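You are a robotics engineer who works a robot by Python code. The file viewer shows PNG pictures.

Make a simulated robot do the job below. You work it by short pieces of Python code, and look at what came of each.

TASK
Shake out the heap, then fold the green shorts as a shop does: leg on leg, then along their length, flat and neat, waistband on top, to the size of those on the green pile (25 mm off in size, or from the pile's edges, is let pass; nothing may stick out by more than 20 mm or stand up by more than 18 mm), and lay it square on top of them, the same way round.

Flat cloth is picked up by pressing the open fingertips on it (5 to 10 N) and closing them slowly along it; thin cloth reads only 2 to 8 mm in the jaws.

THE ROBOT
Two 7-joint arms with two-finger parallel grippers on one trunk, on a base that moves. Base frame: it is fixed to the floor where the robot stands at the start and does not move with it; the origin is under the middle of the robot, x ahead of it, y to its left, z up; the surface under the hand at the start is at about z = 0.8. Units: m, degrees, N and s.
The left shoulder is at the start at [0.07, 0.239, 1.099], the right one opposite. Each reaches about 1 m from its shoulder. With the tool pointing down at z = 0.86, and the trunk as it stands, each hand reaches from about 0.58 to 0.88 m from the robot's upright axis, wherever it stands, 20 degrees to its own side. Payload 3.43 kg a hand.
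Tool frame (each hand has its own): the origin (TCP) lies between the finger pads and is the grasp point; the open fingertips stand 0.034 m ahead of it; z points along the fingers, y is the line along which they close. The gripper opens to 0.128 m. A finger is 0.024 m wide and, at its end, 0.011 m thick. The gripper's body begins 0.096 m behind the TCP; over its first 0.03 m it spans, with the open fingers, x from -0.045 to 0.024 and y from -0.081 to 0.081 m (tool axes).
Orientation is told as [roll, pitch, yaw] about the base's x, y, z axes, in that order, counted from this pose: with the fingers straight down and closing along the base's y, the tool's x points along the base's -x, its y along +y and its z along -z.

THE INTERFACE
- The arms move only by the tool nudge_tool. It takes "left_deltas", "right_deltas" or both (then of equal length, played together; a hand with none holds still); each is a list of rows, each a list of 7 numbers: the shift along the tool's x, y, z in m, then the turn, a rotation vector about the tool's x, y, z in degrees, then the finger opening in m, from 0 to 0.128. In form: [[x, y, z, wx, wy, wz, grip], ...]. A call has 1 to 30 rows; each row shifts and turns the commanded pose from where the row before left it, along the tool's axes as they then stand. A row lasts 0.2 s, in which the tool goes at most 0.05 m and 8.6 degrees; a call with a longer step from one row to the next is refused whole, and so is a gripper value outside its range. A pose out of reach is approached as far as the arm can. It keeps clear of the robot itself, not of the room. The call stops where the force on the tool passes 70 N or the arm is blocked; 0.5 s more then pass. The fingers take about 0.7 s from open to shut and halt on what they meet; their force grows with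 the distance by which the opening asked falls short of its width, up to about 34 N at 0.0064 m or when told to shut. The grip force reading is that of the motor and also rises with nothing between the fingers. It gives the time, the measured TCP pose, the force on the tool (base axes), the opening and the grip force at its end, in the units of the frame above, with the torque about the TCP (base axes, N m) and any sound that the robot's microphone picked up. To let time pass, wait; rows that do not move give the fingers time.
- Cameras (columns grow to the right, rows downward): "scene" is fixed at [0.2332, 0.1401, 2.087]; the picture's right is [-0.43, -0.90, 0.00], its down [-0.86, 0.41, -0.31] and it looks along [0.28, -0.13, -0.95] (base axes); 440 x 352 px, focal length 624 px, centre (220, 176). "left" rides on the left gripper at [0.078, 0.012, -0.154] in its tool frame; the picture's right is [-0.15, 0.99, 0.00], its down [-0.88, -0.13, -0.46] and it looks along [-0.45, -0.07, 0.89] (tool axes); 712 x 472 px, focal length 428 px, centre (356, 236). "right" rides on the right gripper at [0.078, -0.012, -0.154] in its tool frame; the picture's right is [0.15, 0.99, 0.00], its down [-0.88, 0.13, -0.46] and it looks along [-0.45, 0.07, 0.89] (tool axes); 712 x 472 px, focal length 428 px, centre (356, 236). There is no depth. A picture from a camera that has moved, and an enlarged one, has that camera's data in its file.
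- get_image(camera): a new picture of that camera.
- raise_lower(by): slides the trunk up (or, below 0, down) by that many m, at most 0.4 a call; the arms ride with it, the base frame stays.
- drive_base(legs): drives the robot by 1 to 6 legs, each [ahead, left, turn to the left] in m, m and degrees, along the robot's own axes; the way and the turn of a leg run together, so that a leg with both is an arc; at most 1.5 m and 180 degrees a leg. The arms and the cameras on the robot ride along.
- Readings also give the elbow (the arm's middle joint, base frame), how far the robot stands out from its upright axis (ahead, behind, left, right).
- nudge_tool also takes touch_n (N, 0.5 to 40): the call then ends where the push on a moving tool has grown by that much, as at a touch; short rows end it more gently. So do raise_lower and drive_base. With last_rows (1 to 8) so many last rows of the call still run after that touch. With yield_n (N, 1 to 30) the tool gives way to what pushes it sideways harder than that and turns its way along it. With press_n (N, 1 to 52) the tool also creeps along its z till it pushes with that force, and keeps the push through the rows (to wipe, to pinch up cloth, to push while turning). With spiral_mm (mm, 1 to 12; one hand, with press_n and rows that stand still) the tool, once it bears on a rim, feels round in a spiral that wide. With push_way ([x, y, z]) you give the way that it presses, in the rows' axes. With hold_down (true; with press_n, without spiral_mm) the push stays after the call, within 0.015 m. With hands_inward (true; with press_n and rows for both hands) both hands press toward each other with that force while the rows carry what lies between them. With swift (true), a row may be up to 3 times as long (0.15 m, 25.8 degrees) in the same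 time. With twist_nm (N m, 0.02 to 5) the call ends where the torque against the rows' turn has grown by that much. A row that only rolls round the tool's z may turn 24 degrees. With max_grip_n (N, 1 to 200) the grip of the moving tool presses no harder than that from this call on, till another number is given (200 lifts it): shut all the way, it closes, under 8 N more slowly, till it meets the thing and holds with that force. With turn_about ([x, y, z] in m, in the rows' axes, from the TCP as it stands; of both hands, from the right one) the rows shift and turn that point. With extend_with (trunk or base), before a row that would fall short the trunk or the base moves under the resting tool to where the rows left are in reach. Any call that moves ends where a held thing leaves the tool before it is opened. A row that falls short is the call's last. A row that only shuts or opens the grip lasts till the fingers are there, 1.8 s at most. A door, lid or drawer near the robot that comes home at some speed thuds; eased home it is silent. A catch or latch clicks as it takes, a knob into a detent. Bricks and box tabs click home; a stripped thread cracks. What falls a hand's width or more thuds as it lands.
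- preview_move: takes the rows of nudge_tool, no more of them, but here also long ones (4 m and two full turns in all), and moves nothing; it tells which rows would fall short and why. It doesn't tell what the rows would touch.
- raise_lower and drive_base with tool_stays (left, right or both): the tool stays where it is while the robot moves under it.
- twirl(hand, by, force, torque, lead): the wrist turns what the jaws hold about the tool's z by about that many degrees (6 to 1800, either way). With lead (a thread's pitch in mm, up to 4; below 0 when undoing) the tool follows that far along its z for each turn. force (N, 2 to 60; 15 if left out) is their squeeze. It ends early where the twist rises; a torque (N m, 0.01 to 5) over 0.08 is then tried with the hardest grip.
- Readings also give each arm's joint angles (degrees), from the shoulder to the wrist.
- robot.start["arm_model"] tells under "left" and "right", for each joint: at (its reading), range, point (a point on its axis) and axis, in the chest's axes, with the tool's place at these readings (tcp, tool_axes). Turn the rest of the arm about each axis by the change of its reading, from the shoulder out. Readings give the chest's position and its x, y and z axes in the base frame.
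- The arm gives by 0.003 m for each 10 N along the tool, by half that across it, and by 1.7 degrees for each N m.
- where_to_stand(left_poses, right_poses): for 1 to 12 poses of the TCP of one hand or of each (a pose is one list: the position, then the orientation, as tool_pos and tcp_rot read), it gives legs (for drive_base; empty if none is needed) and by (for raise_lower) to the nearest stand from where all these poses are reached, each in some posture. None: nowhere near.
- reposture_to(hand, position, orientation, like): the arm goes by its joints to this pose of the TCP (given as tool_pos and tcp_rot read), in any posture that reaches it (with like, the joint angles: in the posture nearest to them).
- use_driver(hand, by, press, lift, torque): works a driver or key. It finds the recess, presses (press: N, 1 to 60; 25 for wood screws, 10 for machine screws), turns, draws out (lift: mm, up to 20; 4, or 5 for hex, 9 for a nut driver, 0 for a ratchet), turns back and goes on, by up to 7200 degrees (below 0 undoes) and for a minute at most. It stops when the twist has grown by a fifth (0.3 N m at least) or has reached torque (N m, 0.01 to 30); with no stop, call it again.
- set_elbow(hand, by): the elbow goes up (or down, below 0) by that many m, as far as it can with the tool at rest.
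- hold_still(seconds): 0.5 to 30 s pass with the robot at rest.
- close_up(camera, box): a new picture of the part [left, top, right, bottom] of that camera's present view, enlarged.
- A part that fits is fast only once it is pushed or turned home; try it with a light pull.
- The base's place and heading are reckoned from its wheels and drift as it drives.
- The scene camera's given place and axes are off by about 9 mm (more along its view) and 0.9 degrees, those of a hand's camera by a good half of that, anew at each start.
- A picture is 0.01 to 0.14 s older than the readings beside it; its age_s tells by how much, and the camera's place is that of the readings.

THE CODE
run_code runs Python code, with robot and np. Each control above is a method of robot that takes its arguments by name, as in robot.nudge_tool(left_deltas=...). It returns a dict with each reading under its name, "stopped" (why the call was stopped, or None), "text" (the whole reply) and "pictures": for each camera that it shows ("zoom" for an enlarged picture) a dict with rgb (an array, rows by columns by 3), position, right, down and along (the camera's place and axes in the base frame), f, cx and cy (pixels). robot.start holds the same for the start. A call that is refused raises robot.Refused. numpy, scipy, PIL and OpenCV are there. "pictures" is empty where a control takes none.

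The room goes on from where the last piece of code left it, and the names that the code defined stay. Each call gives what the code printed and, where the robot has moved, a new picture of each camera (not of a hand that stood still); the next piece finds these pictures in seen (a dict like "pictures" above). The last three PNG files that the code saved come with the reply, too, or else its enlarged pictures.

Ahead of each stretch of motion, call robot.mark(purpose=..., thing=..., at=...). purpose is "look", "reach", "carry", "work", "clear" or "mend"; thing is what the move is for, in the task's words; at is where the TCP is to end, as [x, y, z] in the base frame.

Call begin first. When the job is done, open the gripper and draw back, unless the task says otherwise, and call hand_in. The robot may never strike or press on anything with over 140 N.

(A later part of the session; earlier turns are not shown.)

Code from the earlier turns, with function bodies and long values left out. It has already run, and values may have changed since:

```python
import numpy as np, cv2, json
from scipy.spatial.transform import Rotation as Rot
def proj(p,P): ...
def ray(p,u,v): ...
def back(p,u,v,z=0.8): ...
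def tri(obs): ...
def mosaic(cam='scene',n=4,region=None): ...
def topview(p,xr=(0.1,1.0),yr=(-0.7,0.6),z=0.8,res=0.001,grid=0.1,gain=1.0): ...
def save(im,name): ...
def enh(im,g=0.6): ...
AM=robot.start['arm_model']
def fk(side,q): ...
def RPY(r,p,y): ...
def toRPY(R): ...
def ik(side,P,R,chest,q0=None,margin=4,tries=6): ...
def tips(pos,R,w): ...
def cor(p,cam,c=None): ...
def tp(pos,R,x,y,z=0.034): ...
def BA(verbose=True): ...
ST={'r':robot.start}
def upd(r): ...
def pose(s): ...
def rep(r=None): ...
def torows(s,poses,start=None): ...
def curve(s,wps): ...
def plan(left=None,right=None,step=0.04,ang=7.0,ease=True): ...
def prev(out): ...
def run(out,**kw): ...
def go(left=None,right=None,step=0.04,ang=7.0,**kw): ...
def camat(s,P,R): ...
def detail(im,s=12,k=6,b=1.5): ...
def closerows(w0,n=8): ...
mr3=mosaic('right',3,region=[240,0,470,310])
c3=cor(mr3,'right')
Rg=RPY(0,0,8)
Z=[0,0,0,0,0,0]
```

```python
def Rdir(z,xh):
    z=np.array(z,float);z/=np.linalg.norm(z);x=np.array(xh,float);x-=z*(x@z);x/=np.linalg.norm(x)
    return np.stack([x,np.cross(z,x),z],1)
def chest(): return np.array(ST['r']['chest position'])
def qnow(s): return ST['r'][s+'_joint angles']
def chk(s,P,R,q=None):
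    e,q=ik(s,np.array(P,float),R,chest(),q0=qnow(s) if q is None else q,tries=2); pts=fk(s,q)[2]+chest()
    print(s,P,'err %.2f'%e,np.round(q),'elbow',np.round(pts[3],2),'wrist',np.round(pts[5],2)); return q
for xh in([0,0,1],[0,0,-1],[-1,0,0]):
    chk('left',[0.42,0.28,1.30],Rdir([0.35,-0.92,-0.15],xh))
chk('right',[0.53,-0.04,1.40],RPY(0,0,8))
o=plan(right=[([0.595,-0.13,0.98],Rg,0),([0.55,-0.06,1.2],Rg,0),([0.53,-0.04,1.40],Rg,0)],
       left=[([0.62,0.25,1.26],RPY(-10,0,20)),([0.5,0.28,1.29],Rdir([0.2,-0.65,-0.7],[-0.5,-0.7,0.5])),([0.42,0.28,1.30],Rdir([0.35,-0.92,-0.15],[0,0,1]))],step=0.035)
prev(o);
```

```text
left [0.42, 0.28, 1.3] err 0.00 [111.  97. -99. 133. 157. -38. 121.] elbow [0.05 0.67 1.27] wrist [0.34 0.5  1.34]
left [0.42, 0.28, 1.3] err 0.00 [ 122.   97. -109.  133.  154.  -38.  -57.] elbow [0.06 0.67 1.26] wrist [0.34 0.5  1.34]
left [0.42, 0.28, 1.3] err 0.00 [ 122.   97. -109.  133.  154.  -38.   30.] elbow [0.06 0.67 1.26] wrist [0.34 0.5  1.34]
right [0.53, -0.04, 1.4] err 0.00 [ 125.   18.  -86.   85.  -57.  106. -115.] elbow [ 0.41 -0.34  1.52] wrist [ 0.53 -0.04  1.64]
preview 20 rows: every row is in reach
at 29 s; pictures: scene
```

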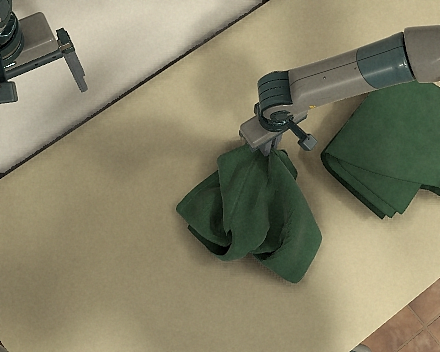

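```python
robot.mark(purpose='work',thing='green shorts, lift the heap to shake it out',at=[0.53,-0.04,1.40])
o=plan(right=[([0.595,-0.13,0.98],Rg,0),([0.55,-0.06,1.2],Rg,0),([0.55,-0.06,1.40],Rg,0)],
       left=[([0.63,0.24,1.26],RPY(-10,0,20)),([0.54,0.25,1.30],Rdir([0.2,-0.6,-0.75],[-0.5,-0.7,0.5])),([0.47,0.24,1.32],Rdir([0.3,-0.92,-0.25],[0,0,1]))],step=0.035)
r=prev(o)
if 'every row' in r['text']: run(o)
```

```text
preview 20 rows: every row is in reach
t 34.5 stopped None chest [0.0043, 0.0018, 1.2804]
  left [0.4681, 0.2393, 1.3214] [0.2, 75.5, 108.2] F [2.2, 7.8, -5.2] w 0.128 gf 0.1 q [113.7, 84.7, -96.5, 128.3, 148.6, -37.7, 133.0]
  right [0.5481, -0.0602, 1.3982] [-0.2, -0.3, 8.0] F [0.2, -0.6, -2.3] w 0.0075 gf 33.3 q [131.1, 19.2, -96.7, 83.7, -52.5, 101.1, -122.1]
at 35 s; pictures: scene, right, left
```

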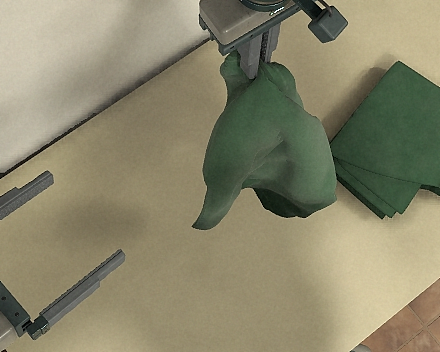

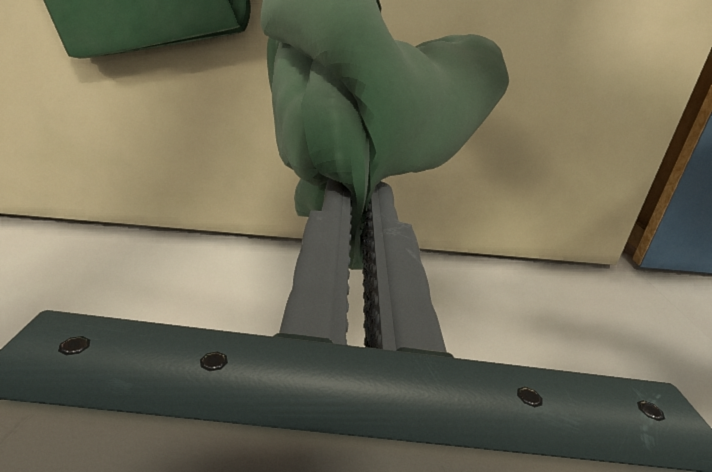

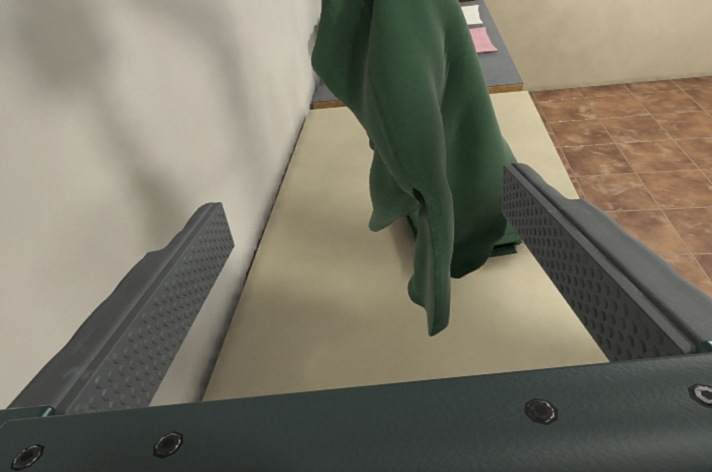

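```python
r=upd(robot.hold_still(seconds=0.5)); rep(); print(r['left_ft_torque'])
ms4=mosaic('scene',4,region=[180,0,350,240]); ml4=mosaic('left',3,region=[290,0,530,340]); mr4=mosaic('right',3,region=[250,0,520,300])
save(detail(ms4['rgb'][100:960,720:1400],k=2.5),'a.png'); save(detail(ml4['rgb'][:1050,880:1620],k=2.5),'b.png'); save(detail(mr4['rgb'][:850,750:1560],k=2.5),'c.png')
```

```text
t 37.2 stopped None chest [0.0043, 0.0019, 1.2804]
  left [0.4681, 0.2393, 1.3213] [0.2, 75.5, 108.2] F [1.9, 8.0, -5.0] w 0.128 gf 0.1 q [113.6, 84.7, -96.5, 128.3, 148.6, -37.7, 133.0]
  right [0.5481, -0.0601, 1.3982] [-0.2, -0.3, 8.0] F [0.2, -0.3, -2.4] w 0.0075 gf 34.1 q [131.1, 19.2, -96.7, 83.7, -52.5, 101.1, -122.1]
[-1.12, -0.26, -0.91]
at 37 s; pictures: scene, a.png, b.png, c.png
```

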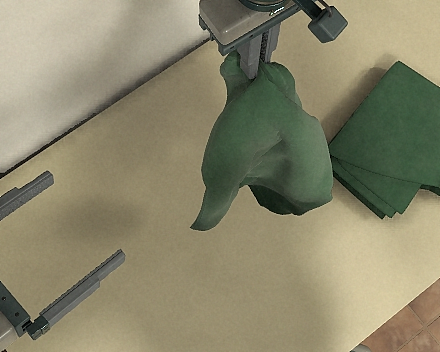

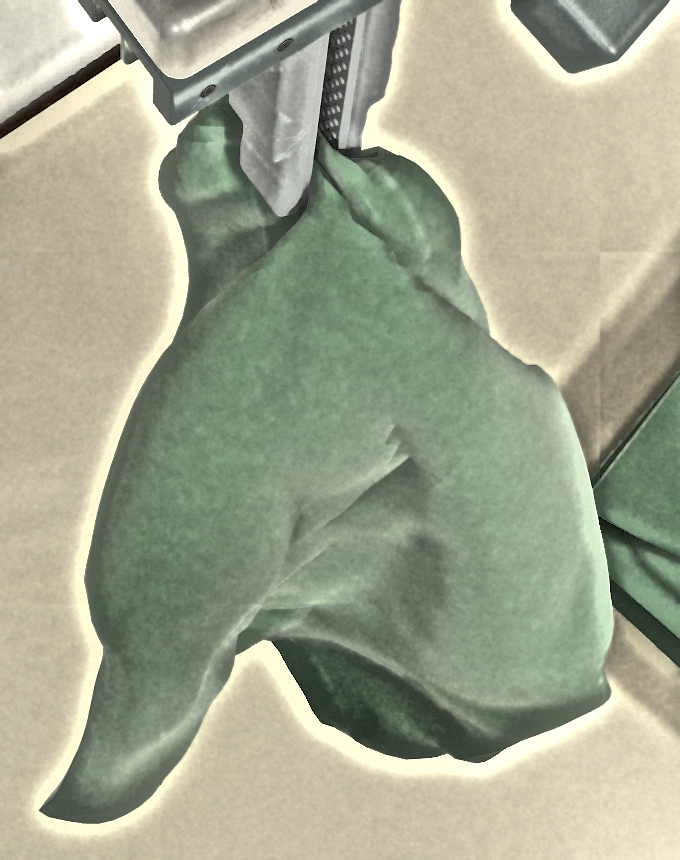

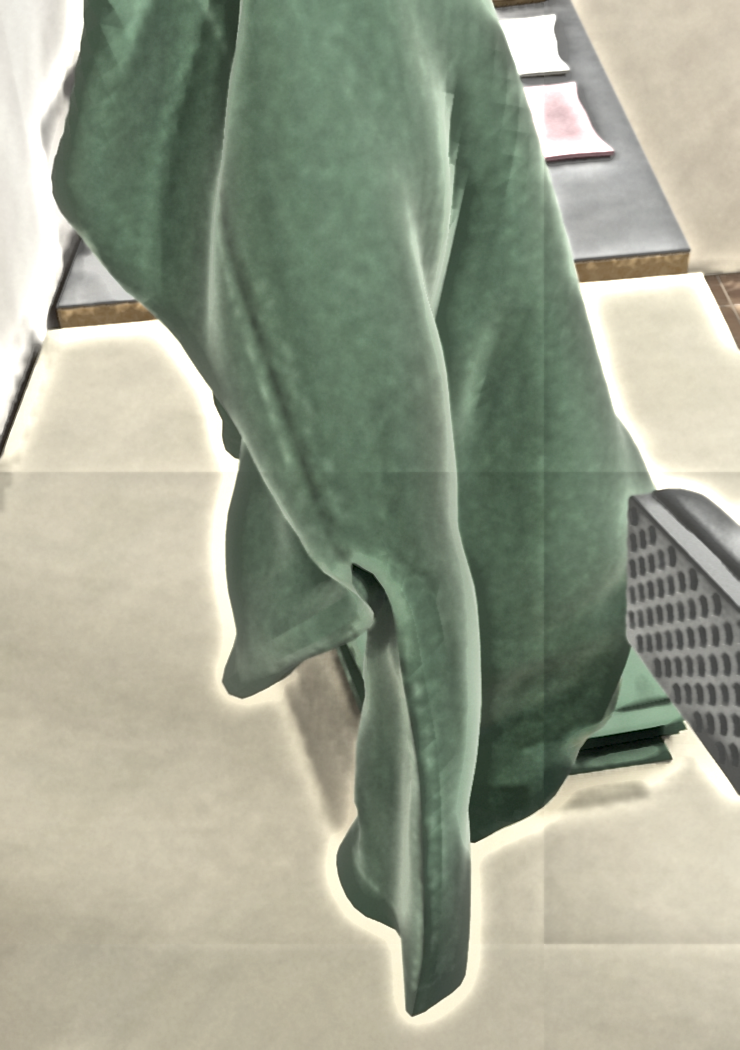

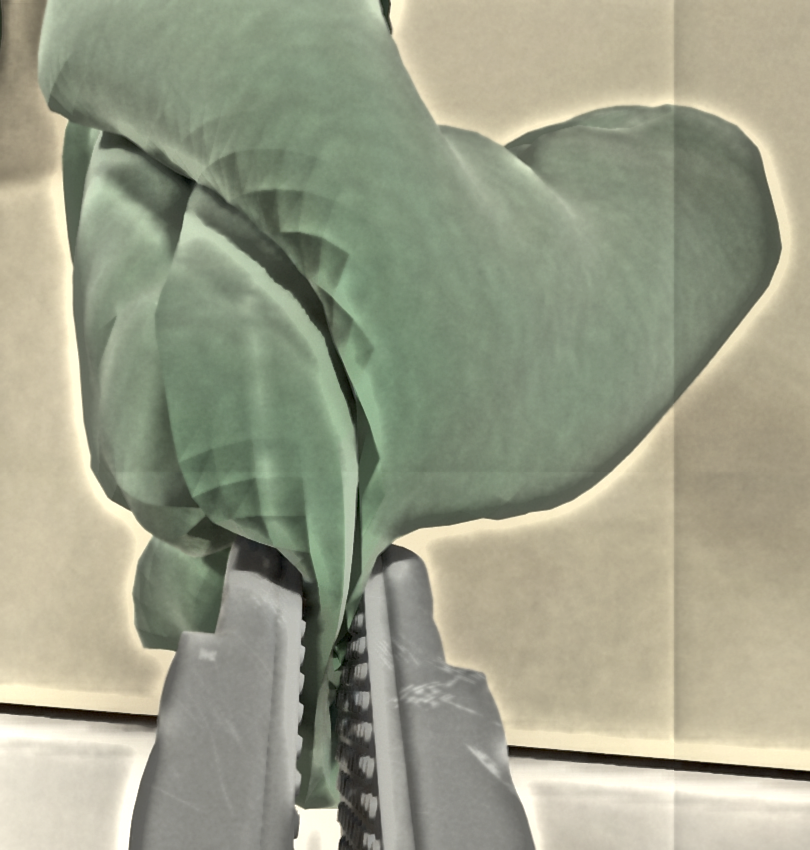

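```python
print(tri([(cor(ms4,'scene'),760,910),(cor(ml4,'left'),1295,1015)]))
robot.mark(purpose='work',thing='green shorts, turn the waistband corners to the left hand',at=[0.55,-0.06,1.38])
o=plan(right=[([0.55,-0.06,1.39],RPY(0,0,-70),0),([0.55,-0.06,1.38],RPY(0,0,-150),0)],
       left=[([0.47,0.24,1.32],Rdir([0.3,-0.92,-0.12],[0,0,1])),([0.47,0.24,1.32],Rdir([0.28,-0.96,0.02],[0,0,1]))],ang=8.3)
r=prev(o)
if 'every row' in r['text']: run(o)
```

```text
(array([0.47159715, 0.08153133, 1.02748697]), [array([-0.2, -0.6]), array([0.7, 0.3])])
preview 20 rows: every row is in reach
t 41.9 stopped None chest [0.004, 0.002, 1.2791]
  left [0.4697, 0.2406, 1.3195] [-173.6, 88.8, -67.1] F [1.1, 7.5, -4.9] w 0.128 gf 0.0 q [37.3, 82.8, -26.2, 128.4, 164.9, -32.8, 111.1]
  right [0.5503, -0.0603, 1.38] [-0.4, 0.0, -149.9] F [-0.1, 0.3, -2.5] w 0.0073 gf 34.0 q [145.8, 14.2, -123.8, 85.4, -35.3, 85.1, 21.7]
at 42 s; pictures: scene, right, left
```

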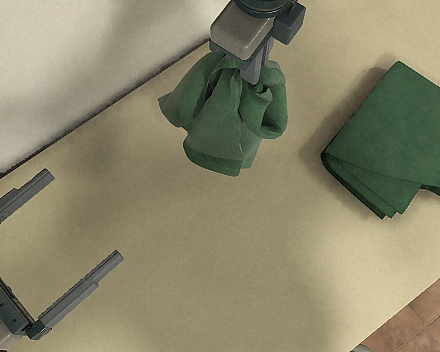

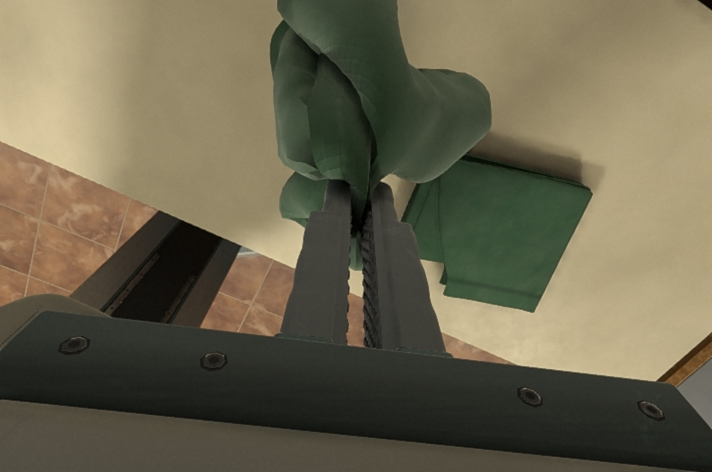

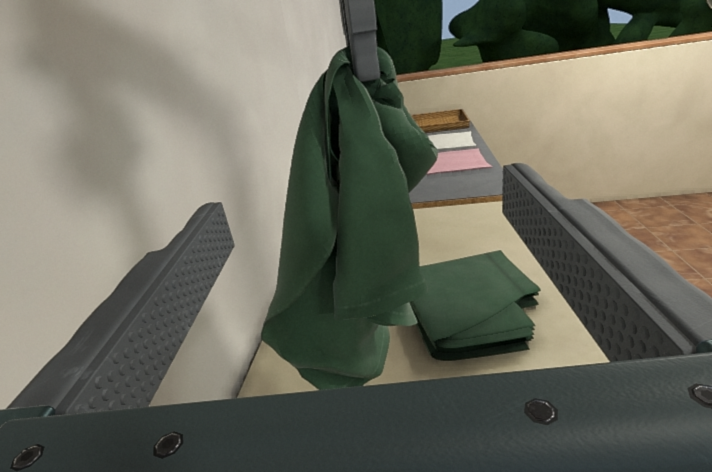

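```python
r=upd(robot.hold_still(seconds=1.0))
ms5=mosaic('scene',6,region=[150,30,295,180]); ml5=mosaic('left',4,region=[250,0,450,400]); mr5=mosaic('right',3,region=[250,0,520,300])
save(detail(ms5['rgb'][150:1100,900:1800],k=2.5),'a.png'); save(detail(ml5['rgb'][120:1600,1020:1820],k=3),'b.png'); save(detail(mr5['rgb'][:850,750:1560],k=2.5),'c.png')
print(r['left_elbow'])
```

```text
[0.135, 0.663, 1.243]
at 46 s; pictures: scene, a.png, b.png, c.png
```

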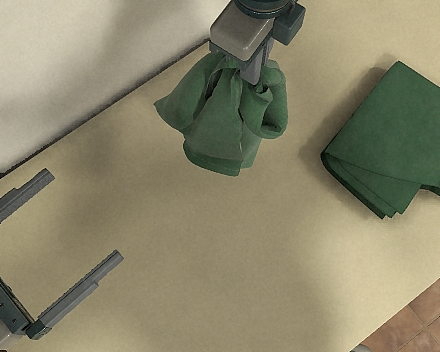

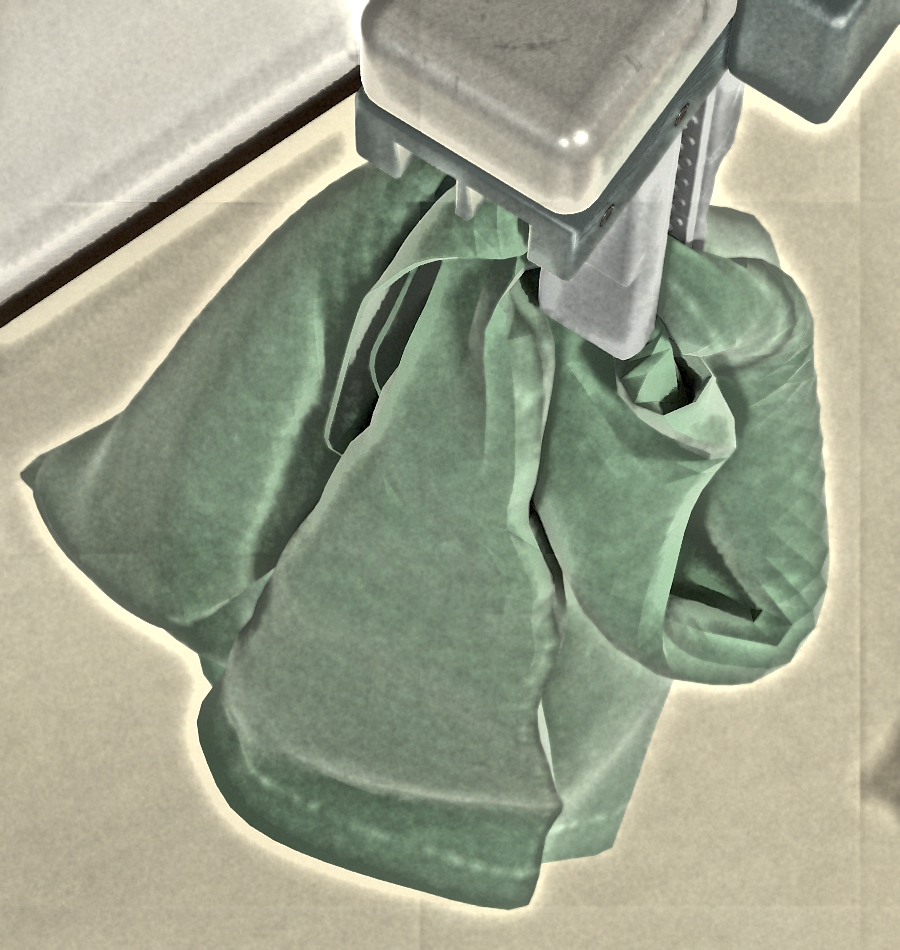

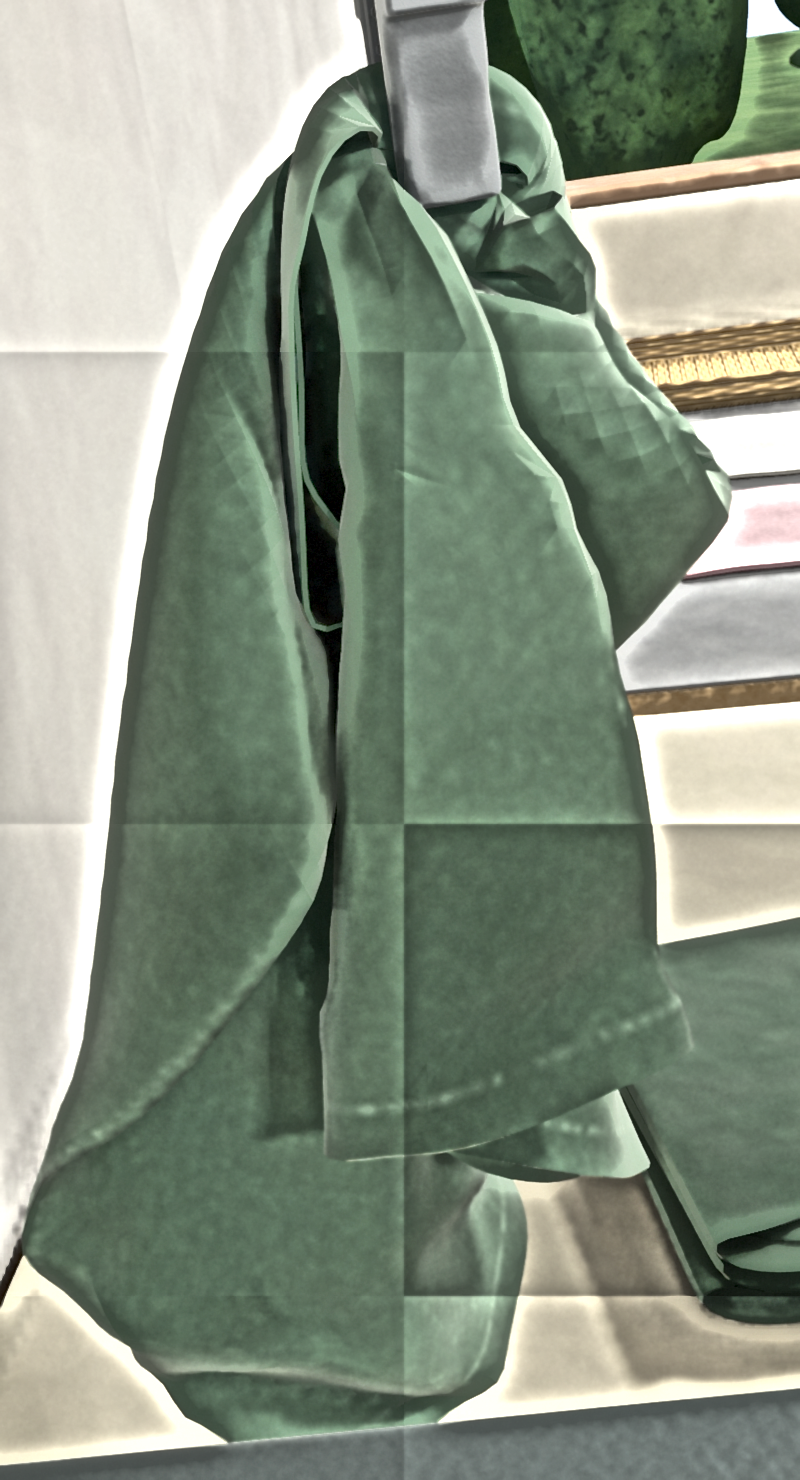

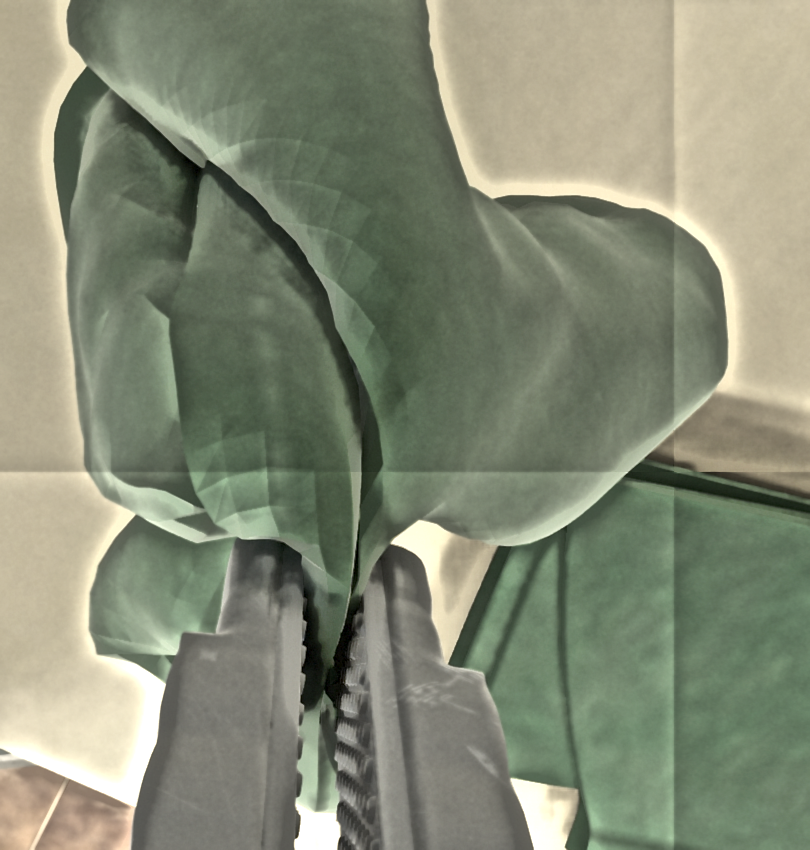

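```python
cs,cl=cor(ms5,'scene'),cor(ml5,'left')
for a,b in[((332,448),(315,628)),((372,370),(305,480)),((530,905),(692,1045)),((612,848),(650,1165)),((22,475),(22,1250))]:
    print(tri([(cs,a[0]+900,a[1]+150),(cl,b[0]+1020,b[1]+120)]))
robot.mark(purpose='work',thing='green shorts, turn the waistband end to the left hand',at=[0.55,-0.06,1.38])
go(right=[([0.55,-0.06,1.38],RPY(0,0,-100),0)],ang=7)
r=upd(robot.hold_still(seconds=1.5))
ms6=mosaic('scene',6,region=[150,30,295,180]); ml6=mosaic('left',4,region=[250,0,450,400])
save(detail(ms6['rgb'][150:1250,900:1900],k=2.5),'a.png'); save(detail(ml6['rgb'][120:1600,1020:1920],k=3),'b.png')
```

```text
(array([ 0.58121372, -0.00484018,  1.25224401]), [array([-0.6, -0.8]), array([0.9, 0.2])])
(array([ 0.58050186, -0.015195  ,  1.28795789]), [array([-2.4, -2.9]), array([3.4, 0.7])])
(array([ 0.4953342 , -0.01909877,  1.11832222]), [array([-1.9, -4. ]), array([4.1, 1.1])])
(array([ 0.52099442, -0.06056157,  1.04225331]), [array([-1.1, -2.2]), array([2.1, 0.6])])
(array([0.68342062, 0.05031119, 1.08439482]), [array([-1.1, -1.1]), array([1.5, 0.2])])
t 48.7 stopped None chest [0.0042, 0.0018, 1.2809]
  left [0.4699, 0.2404, 1.3195] [-173.4, 88.8, -67.0] F [1.4, 7.6, -5.2] w 0.128 gf 0.2 q [37.0, 82.8, -26.2, 128.4, 165.1, -32.8, 110.6]
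  right [0.5493, -0.0618, 1.3801] [-0.3, -0.1, -100.3] F [0.1, 0.0, -2.5] w 0.007 gf 34.1 q [138.5, 17.9, -111.3, 85.7, -44.4, 91.6, -20.2]
at 51 s; pictures: scene, right, a.png, b.png
```

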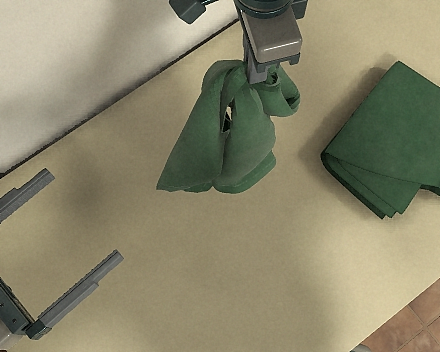

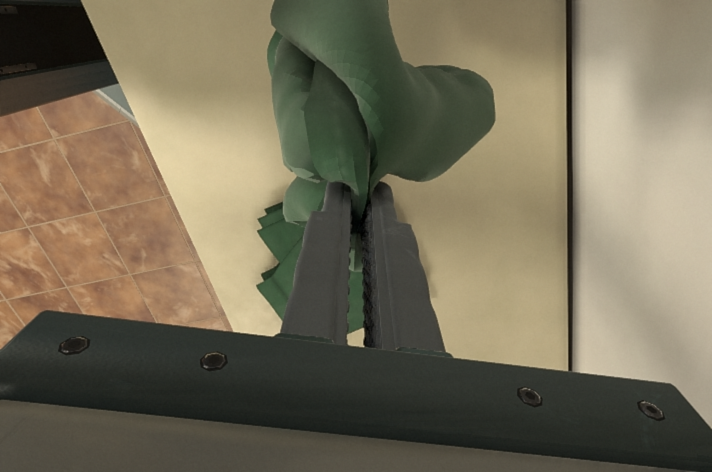

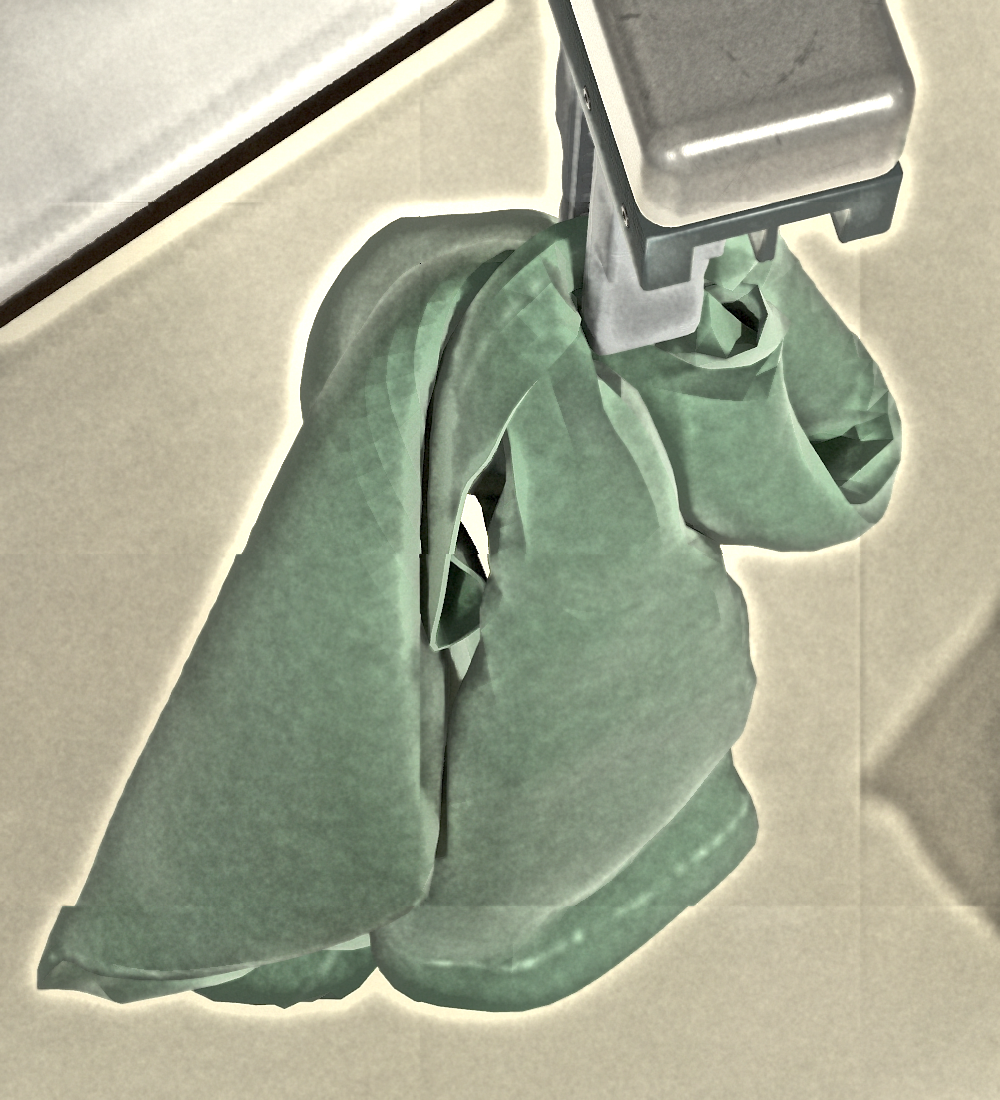

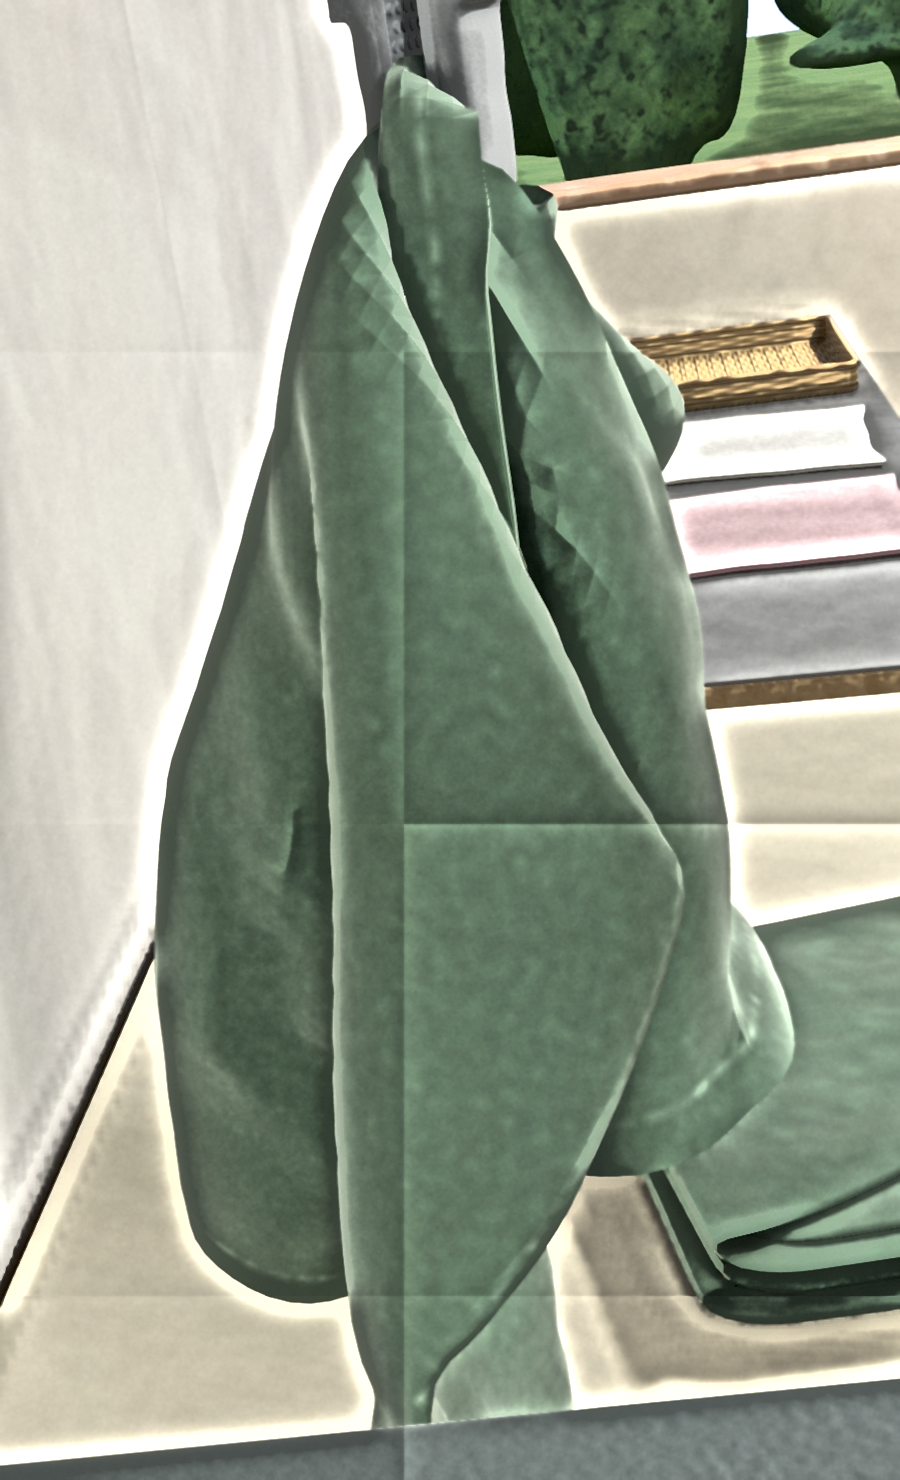

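```python
def tilt(R,az,ang):
    # lean the tool so that the fingers point toward azimuth az by ang degrees
    a=np.radians(az); ax=np.array([np.sin(a),-np.cos(a),0])
    return Rot.from_rotvec(ax*np.radians(ang)).as_matrix()@R
Rr=RPY(0,0,-102)
print(tilt(Rr,136,30)[:,2])
o1=plan(right=[([0.50,0.02,1.37],Rr,0),([0.42,0.15,1.33],Rr,0),([0.40,0.18,1.28],Rr,0)],
        left=[([0.48,0.32,1.29],Rdir([0.25,-0.8,-0.55],[0,-0.5,0.8])),([0.48,0.41,1.25],tilt(RPY(0,0,30),-75,20)),([0.48,0.44,1.22],RPY(0,0,0))],step=0.04,ang=8)
prev(o1)
for P,R in[([0.40,0.18,1.28],Rr),([0.52,0.08,1.05],tilt(Rr,136,15)),([0.65,-0.04,0.87],tilt(Rr,136,30))]: chk('right',P,R)
chk('left',[0.48,0.44,1.22],RPY(0,0,0),q=AM['left']['at'])
```

```text
[-0.3596699   0.34732919 -0.8660254 ]
preview 19 rows: every row is in reach
right [0.4, 0.18, 1.28] err 0.00 [128.  -6. -93.  92. -52.  82.  17.] elbow [ 0.4  -0.16  1.54] wrist [0.4  0.18 1.52]
right [0.52, 0.08, 1.05] err 0.00 [ 110.    7. -119.   96.  -55.   56.   -7.] elbow [ 0.48 -0.26  1.42] wrist [0.56 0.04 1.28]
right [0.65, -0.04, 0.87] err 0.00 [  83.   13. -116.   56.  -47.   69.  -49.] elbow [ 0.49 -0.3   1.22] wrist [ 0.73 -0.12  1.07]
left [0.48, 0.44, 1.22] err 0.00 [ 122.   71. -101.  112.  107. -104.   42.] elbow [0.22 0.64 1.37] wrist [0.48 0.44 1.46]
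at 51 s; pictures: scene
```

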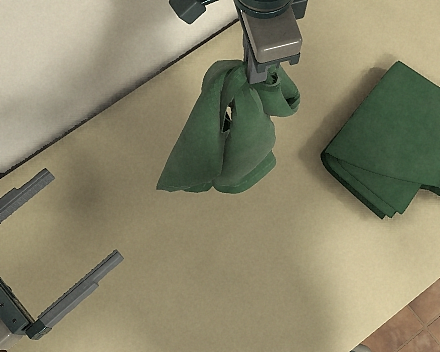

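```python
robot.mark(purpose='work',thing='green shorts, draw them out on the table',at=[0.65,-0.04,0.875])
o1=plan(right=[([0.52,-0.02,1.37],Rr,0),([0.44,0.12,1.34],Rr,0),([0.40,0.18,1.28],Rr,0)],
        left=[([0.48,0.32,1.29],Rdir([0.25,-0.8,-0.55],[0,-0.5,0.8])),([0.50,0.40,1.25],tilt(RPY(0,0,40),-75,20)),([0.52,0.42,1.20],RPY(0,0,10))],step=0.04,ang=8)
r=prev(o1)
if 'every row' in r['text']:
    r=run(o1)
    o2=plan(right=[([0.42,0.165,1.19],Rr,0),([0.52,0.08,1.03],tilt(Rr,136,15),0),([0.60,0.005,0.92],tilt(Rr,136,25),0),([0.65,-0.04,0.875],tilt(Rr,136,30),0)],step=0.035)
    r=prev(o2)
    if 'every row' in r['text']: run(o2)
```

```text
preview 18 rows: every row is in reach
t 56.2 stopped None chest [0.0045, 0.0032, 1.281]
  left [0.5198, 0.4203, 1.2003] [0.0, 0.3, 10.0] F [0.2, -0.3, 0.3] w 0.128 gf 0.1 q [100.3, 66.0, -77.8, 108.5, 101.3, -109.0, 54.9]
  right [0.4004, 0.1804, 1.279] [0.2, 0.0, -101.8] F [0.1, -0.2, -1.8] w 0.007 gf 33.8 q [140.6, -8.2, -105.8, 93.0, -38.2, 71.3, 6.4]
preview 16 rows: every row is in reach
t 60.1 stopped None chest [0.0054, 0.002, 1.2812]
  left [0.5194, 0.4204, 1.2005] [0.0, 0.3, 10.0] F [0.2, 0.2, 0.1] w 0.128 gf 0.1 q [100.3, 66.2, -77.8, 108.7, 101.3, -109.0, 54.8]
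  right [0.6486, -0.0398, 0.875] [-25.8, 15.6, -105.4] F [0.0, 1.3, -0.2] w 0.007 gf 33.5 q [85.2, 13.8, -117.6, 59.9, -46.3, 67.0, -47.9]
at 60 s; pictures: scene, right, left
```

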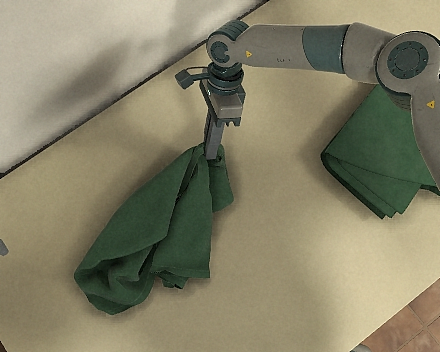

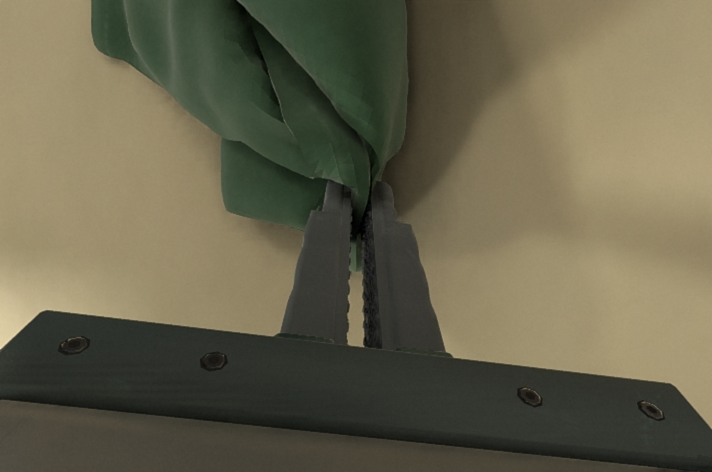

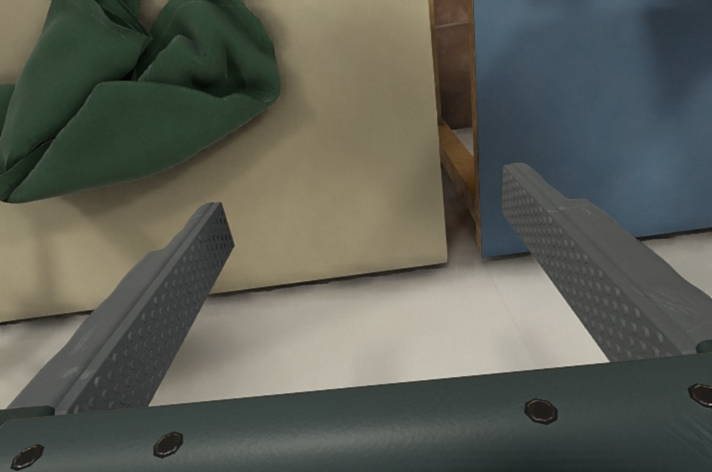

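```python
robot.mark(purpose='clear',thing='green shorts',at=[0.56,-0.10,1.03])
run({'right':[Z+[0.06]]})
o=plan(right=[([0.665,-0.06,0.94],tilt(Rr,136,25),0.08),([0.62,-0.10,1.02],RPY(0,0,-55),0.11),([0.55,-0.10,1.04],RPY(0,0,0),0.128)],ang=8)
r=prev(o)
if 'every row' in r['text']: run(o)
ms7=mosaic('scene',6,region=[60,110,280,330]); mr7=mosaic('right',3,region=[240,0,712,310])
save(detail(ms7['rgb'][700:1950,400:1600],k=2.5),'a.png'); save(detail(mr7['rgb'][:950,800:],k=2.5),'b.png')
```

```text
t 61.0 stopped None chest [0.0055, 0.0019, 1.2812]
  left [0.5197, 0.4203, 1.2004] [0.0, 0.3, 10.0] F [0.1, 0.1, 0.1] w 0.128 gf 0.0 q [100.3, 66.2, -77.8, 108.6, 101.3, -109.0, 54.8]
  right [0.6488, -0.0407, 0.8749] [-26.0, 15.4, -105.6] F [1.0, 1.7, -0.1] w 0.0605 gf 0.0 q [85.1, 13.8, -117.6, 59.7, -46.3, 67.2, -47.8]
preview 16 rows: every row is in reach
t 64.6 stopped None chest [0.0049, 0.0015, 1.2814]
  left [0.5196, 0.4202, 1.2004] [0.0, 0.3, 10.0] F [0.1, -0.3, 0.2] w 0.128 gf 0.0 q [100.2, 66.2, -77.8, 108.5, 101.3, -108.9, 54.7]
  right [0.55, -0.0998, 1.0406] [0.1, 0.0, -0.2] F [-0.1, -0.2, 0.1] w 0.128 gf 0.1 q [111.0, 25.5, -118.8, 110.7, -78.1, 65.7, -102.0]
at 65 s; pictures: scene, right, a.png, b.png
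```

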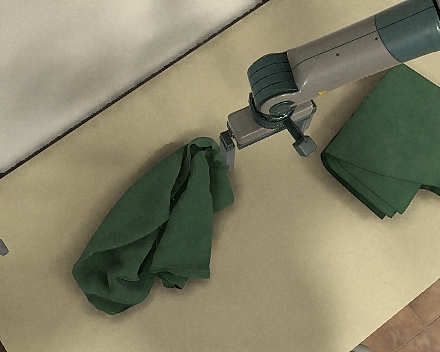

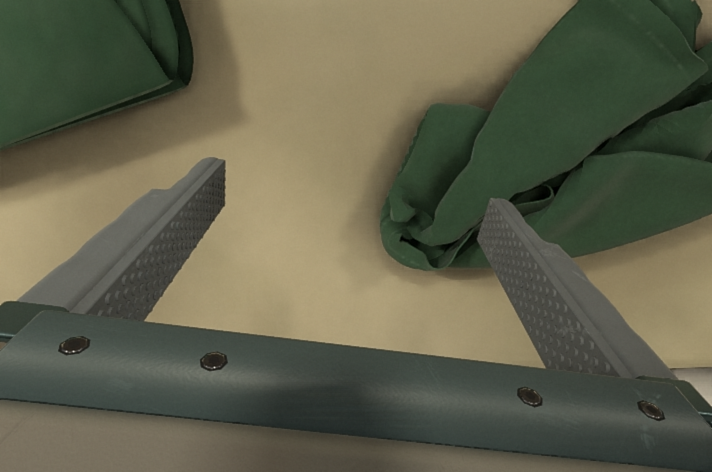

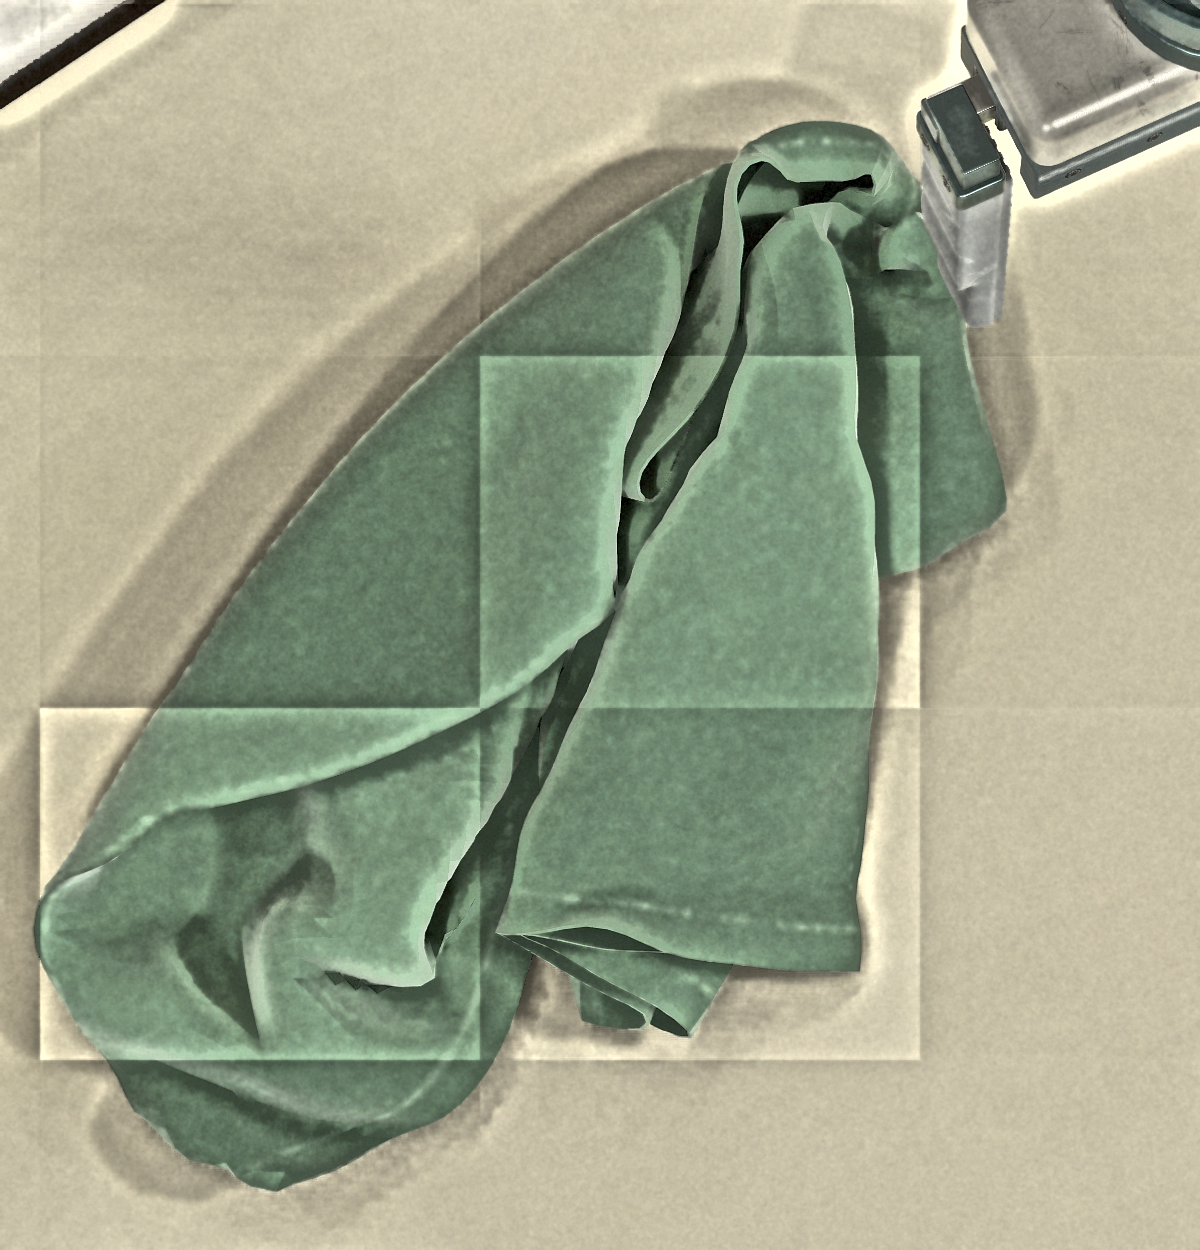

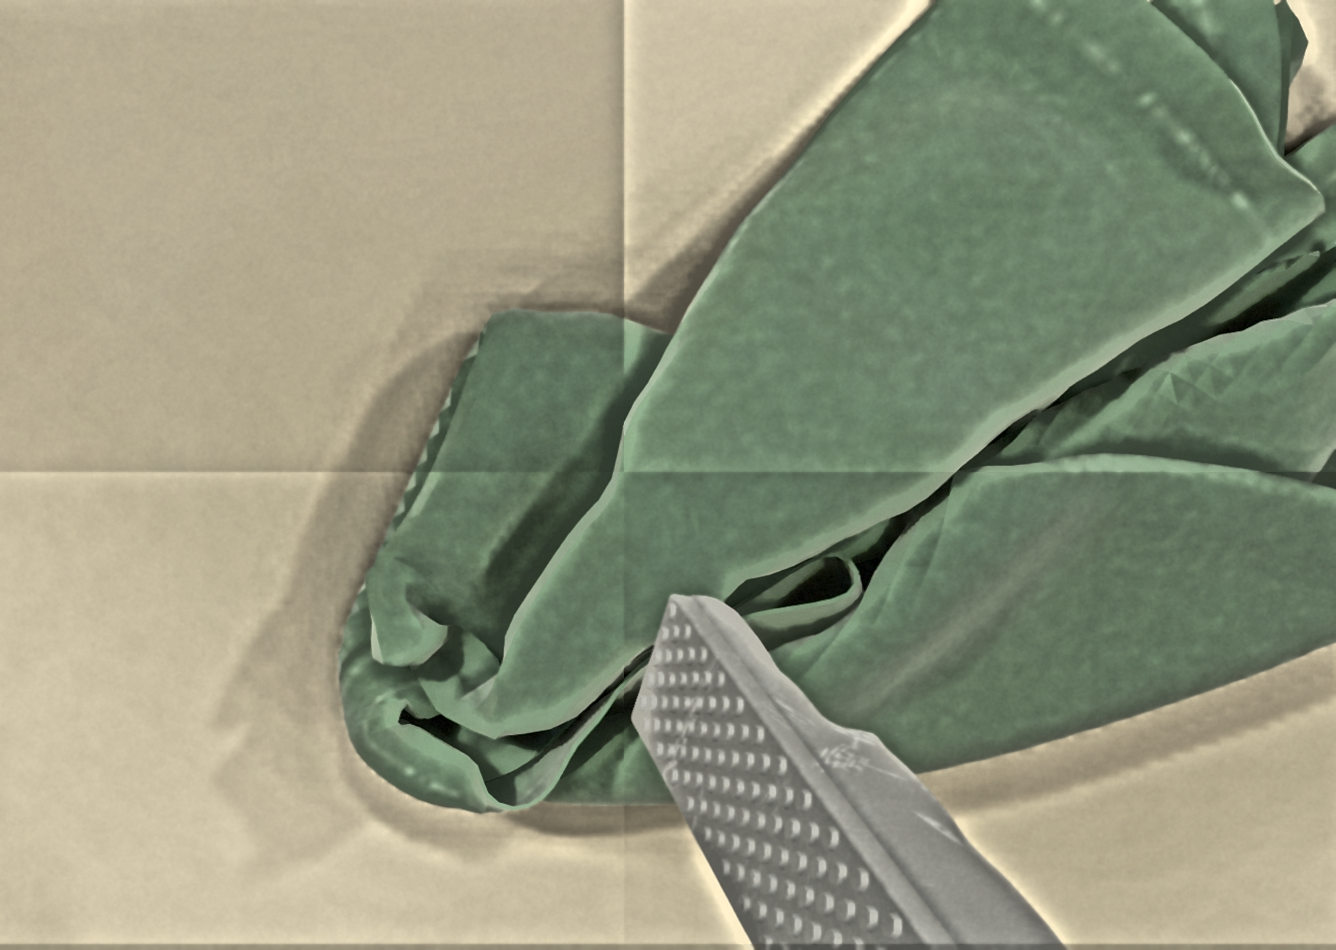

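```python
def mosaic(cam='scene',n=4,region=None):
    full=robot.get_image(camera=cam)['pictures'][cam]
    H,W=full['rgb'].shape[:2]
    base=cv2.resize(full['rgb'],(W*n,H*n),interpolation=cv2.INTER_CUBIC); out=base.copy()
    tw,th=W/n,H/n
    m=dict(full); m['f']=full['f']*n; m['cx']=full['cx']*n; m['cy']=full['cy']*n
    for i in range(n):
        for j in range(n):
            box=[j*tw,i*th,(j+1)*tw,(i+1)*th]
            if region is not None and (box[2]<=region[0] or box[0]>=region[2] or box[3]<=region[1] or box[1]>=region[3]): continue
            z=robot.close_up(camera=cam,box=box)['pictures']['zoom']
            s=m['f']/z['f']; x0,y0,x1,y1=[int(round(b*n)) for b in box]
            M=np.array([[s,0,m['cx']-s*z['cx']-x0],[0,s,m['cy']-s*z['cy']-y0]])
            w=cv2.warpAffine(z['rgb'],M,(x1-x0,y1-y0),borderMode=cv2.BORDER_REPLICATE).astype(np.float32)
            g=cv2.GaussianBlur(base[y0:y1,x0:x1].astype(np.float32)+2,(0,0),25)/cv2.GaussianBlur(w+2,(0,0),25)
            out[y0:y1,x0:x1]=np.clip(w*g,0,255).astype(np.uint8)
    m['rgb']=out
    return m
cs,cr=cor(ms7,'scene'),cor(mr7,'right')
for a,b in[((638,497),(858,570)),((860,968),(935,-5)),((498,933),(1322,205)),((1005,515),(490,315)),((762,160),(492,808))]:
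    print(tri([(cs,a[0]+400,a[1]+700),(cr,b[0]+800,b[1])]))
ml7=mosaic('left',4,region=[0,0,300,230])
save(detail(ml7['rgb'][:900,:1200],k=2),'c.png')
save(enh(topview(cs,xr=(0.35,0.72),yr=(-0.12,0.33),z=0.85,res=0.0004,grid=0.05),0.6),'t7.png')
```

```text
(array([0.57974747, 0.07900848, 0.84788802]), [array([0.4, 1. ]), array([-0.4,  1.3])])
(array([0.42125429, 0.07807695, 0.76533784]), [array([-15.1, -12.5]), array([ -2.6, -25. ])])
(array([0.46747755, 0.18138376, 0.82322816]), [array([4.3, 5.2]), array([-1. ,  8.6])])
(array([ 0.53069647, -0.03626787,  0.80572042]), [array([-0.1, -0.1]), array([-0. , -0.2])])
(array([ 0.67158781, -0.00991771,  0.85301179]), [array([ 0.1, -2.3]), array([ 1.5, -2.1])])
at 65 s; pictures: c.png, t7.png
```

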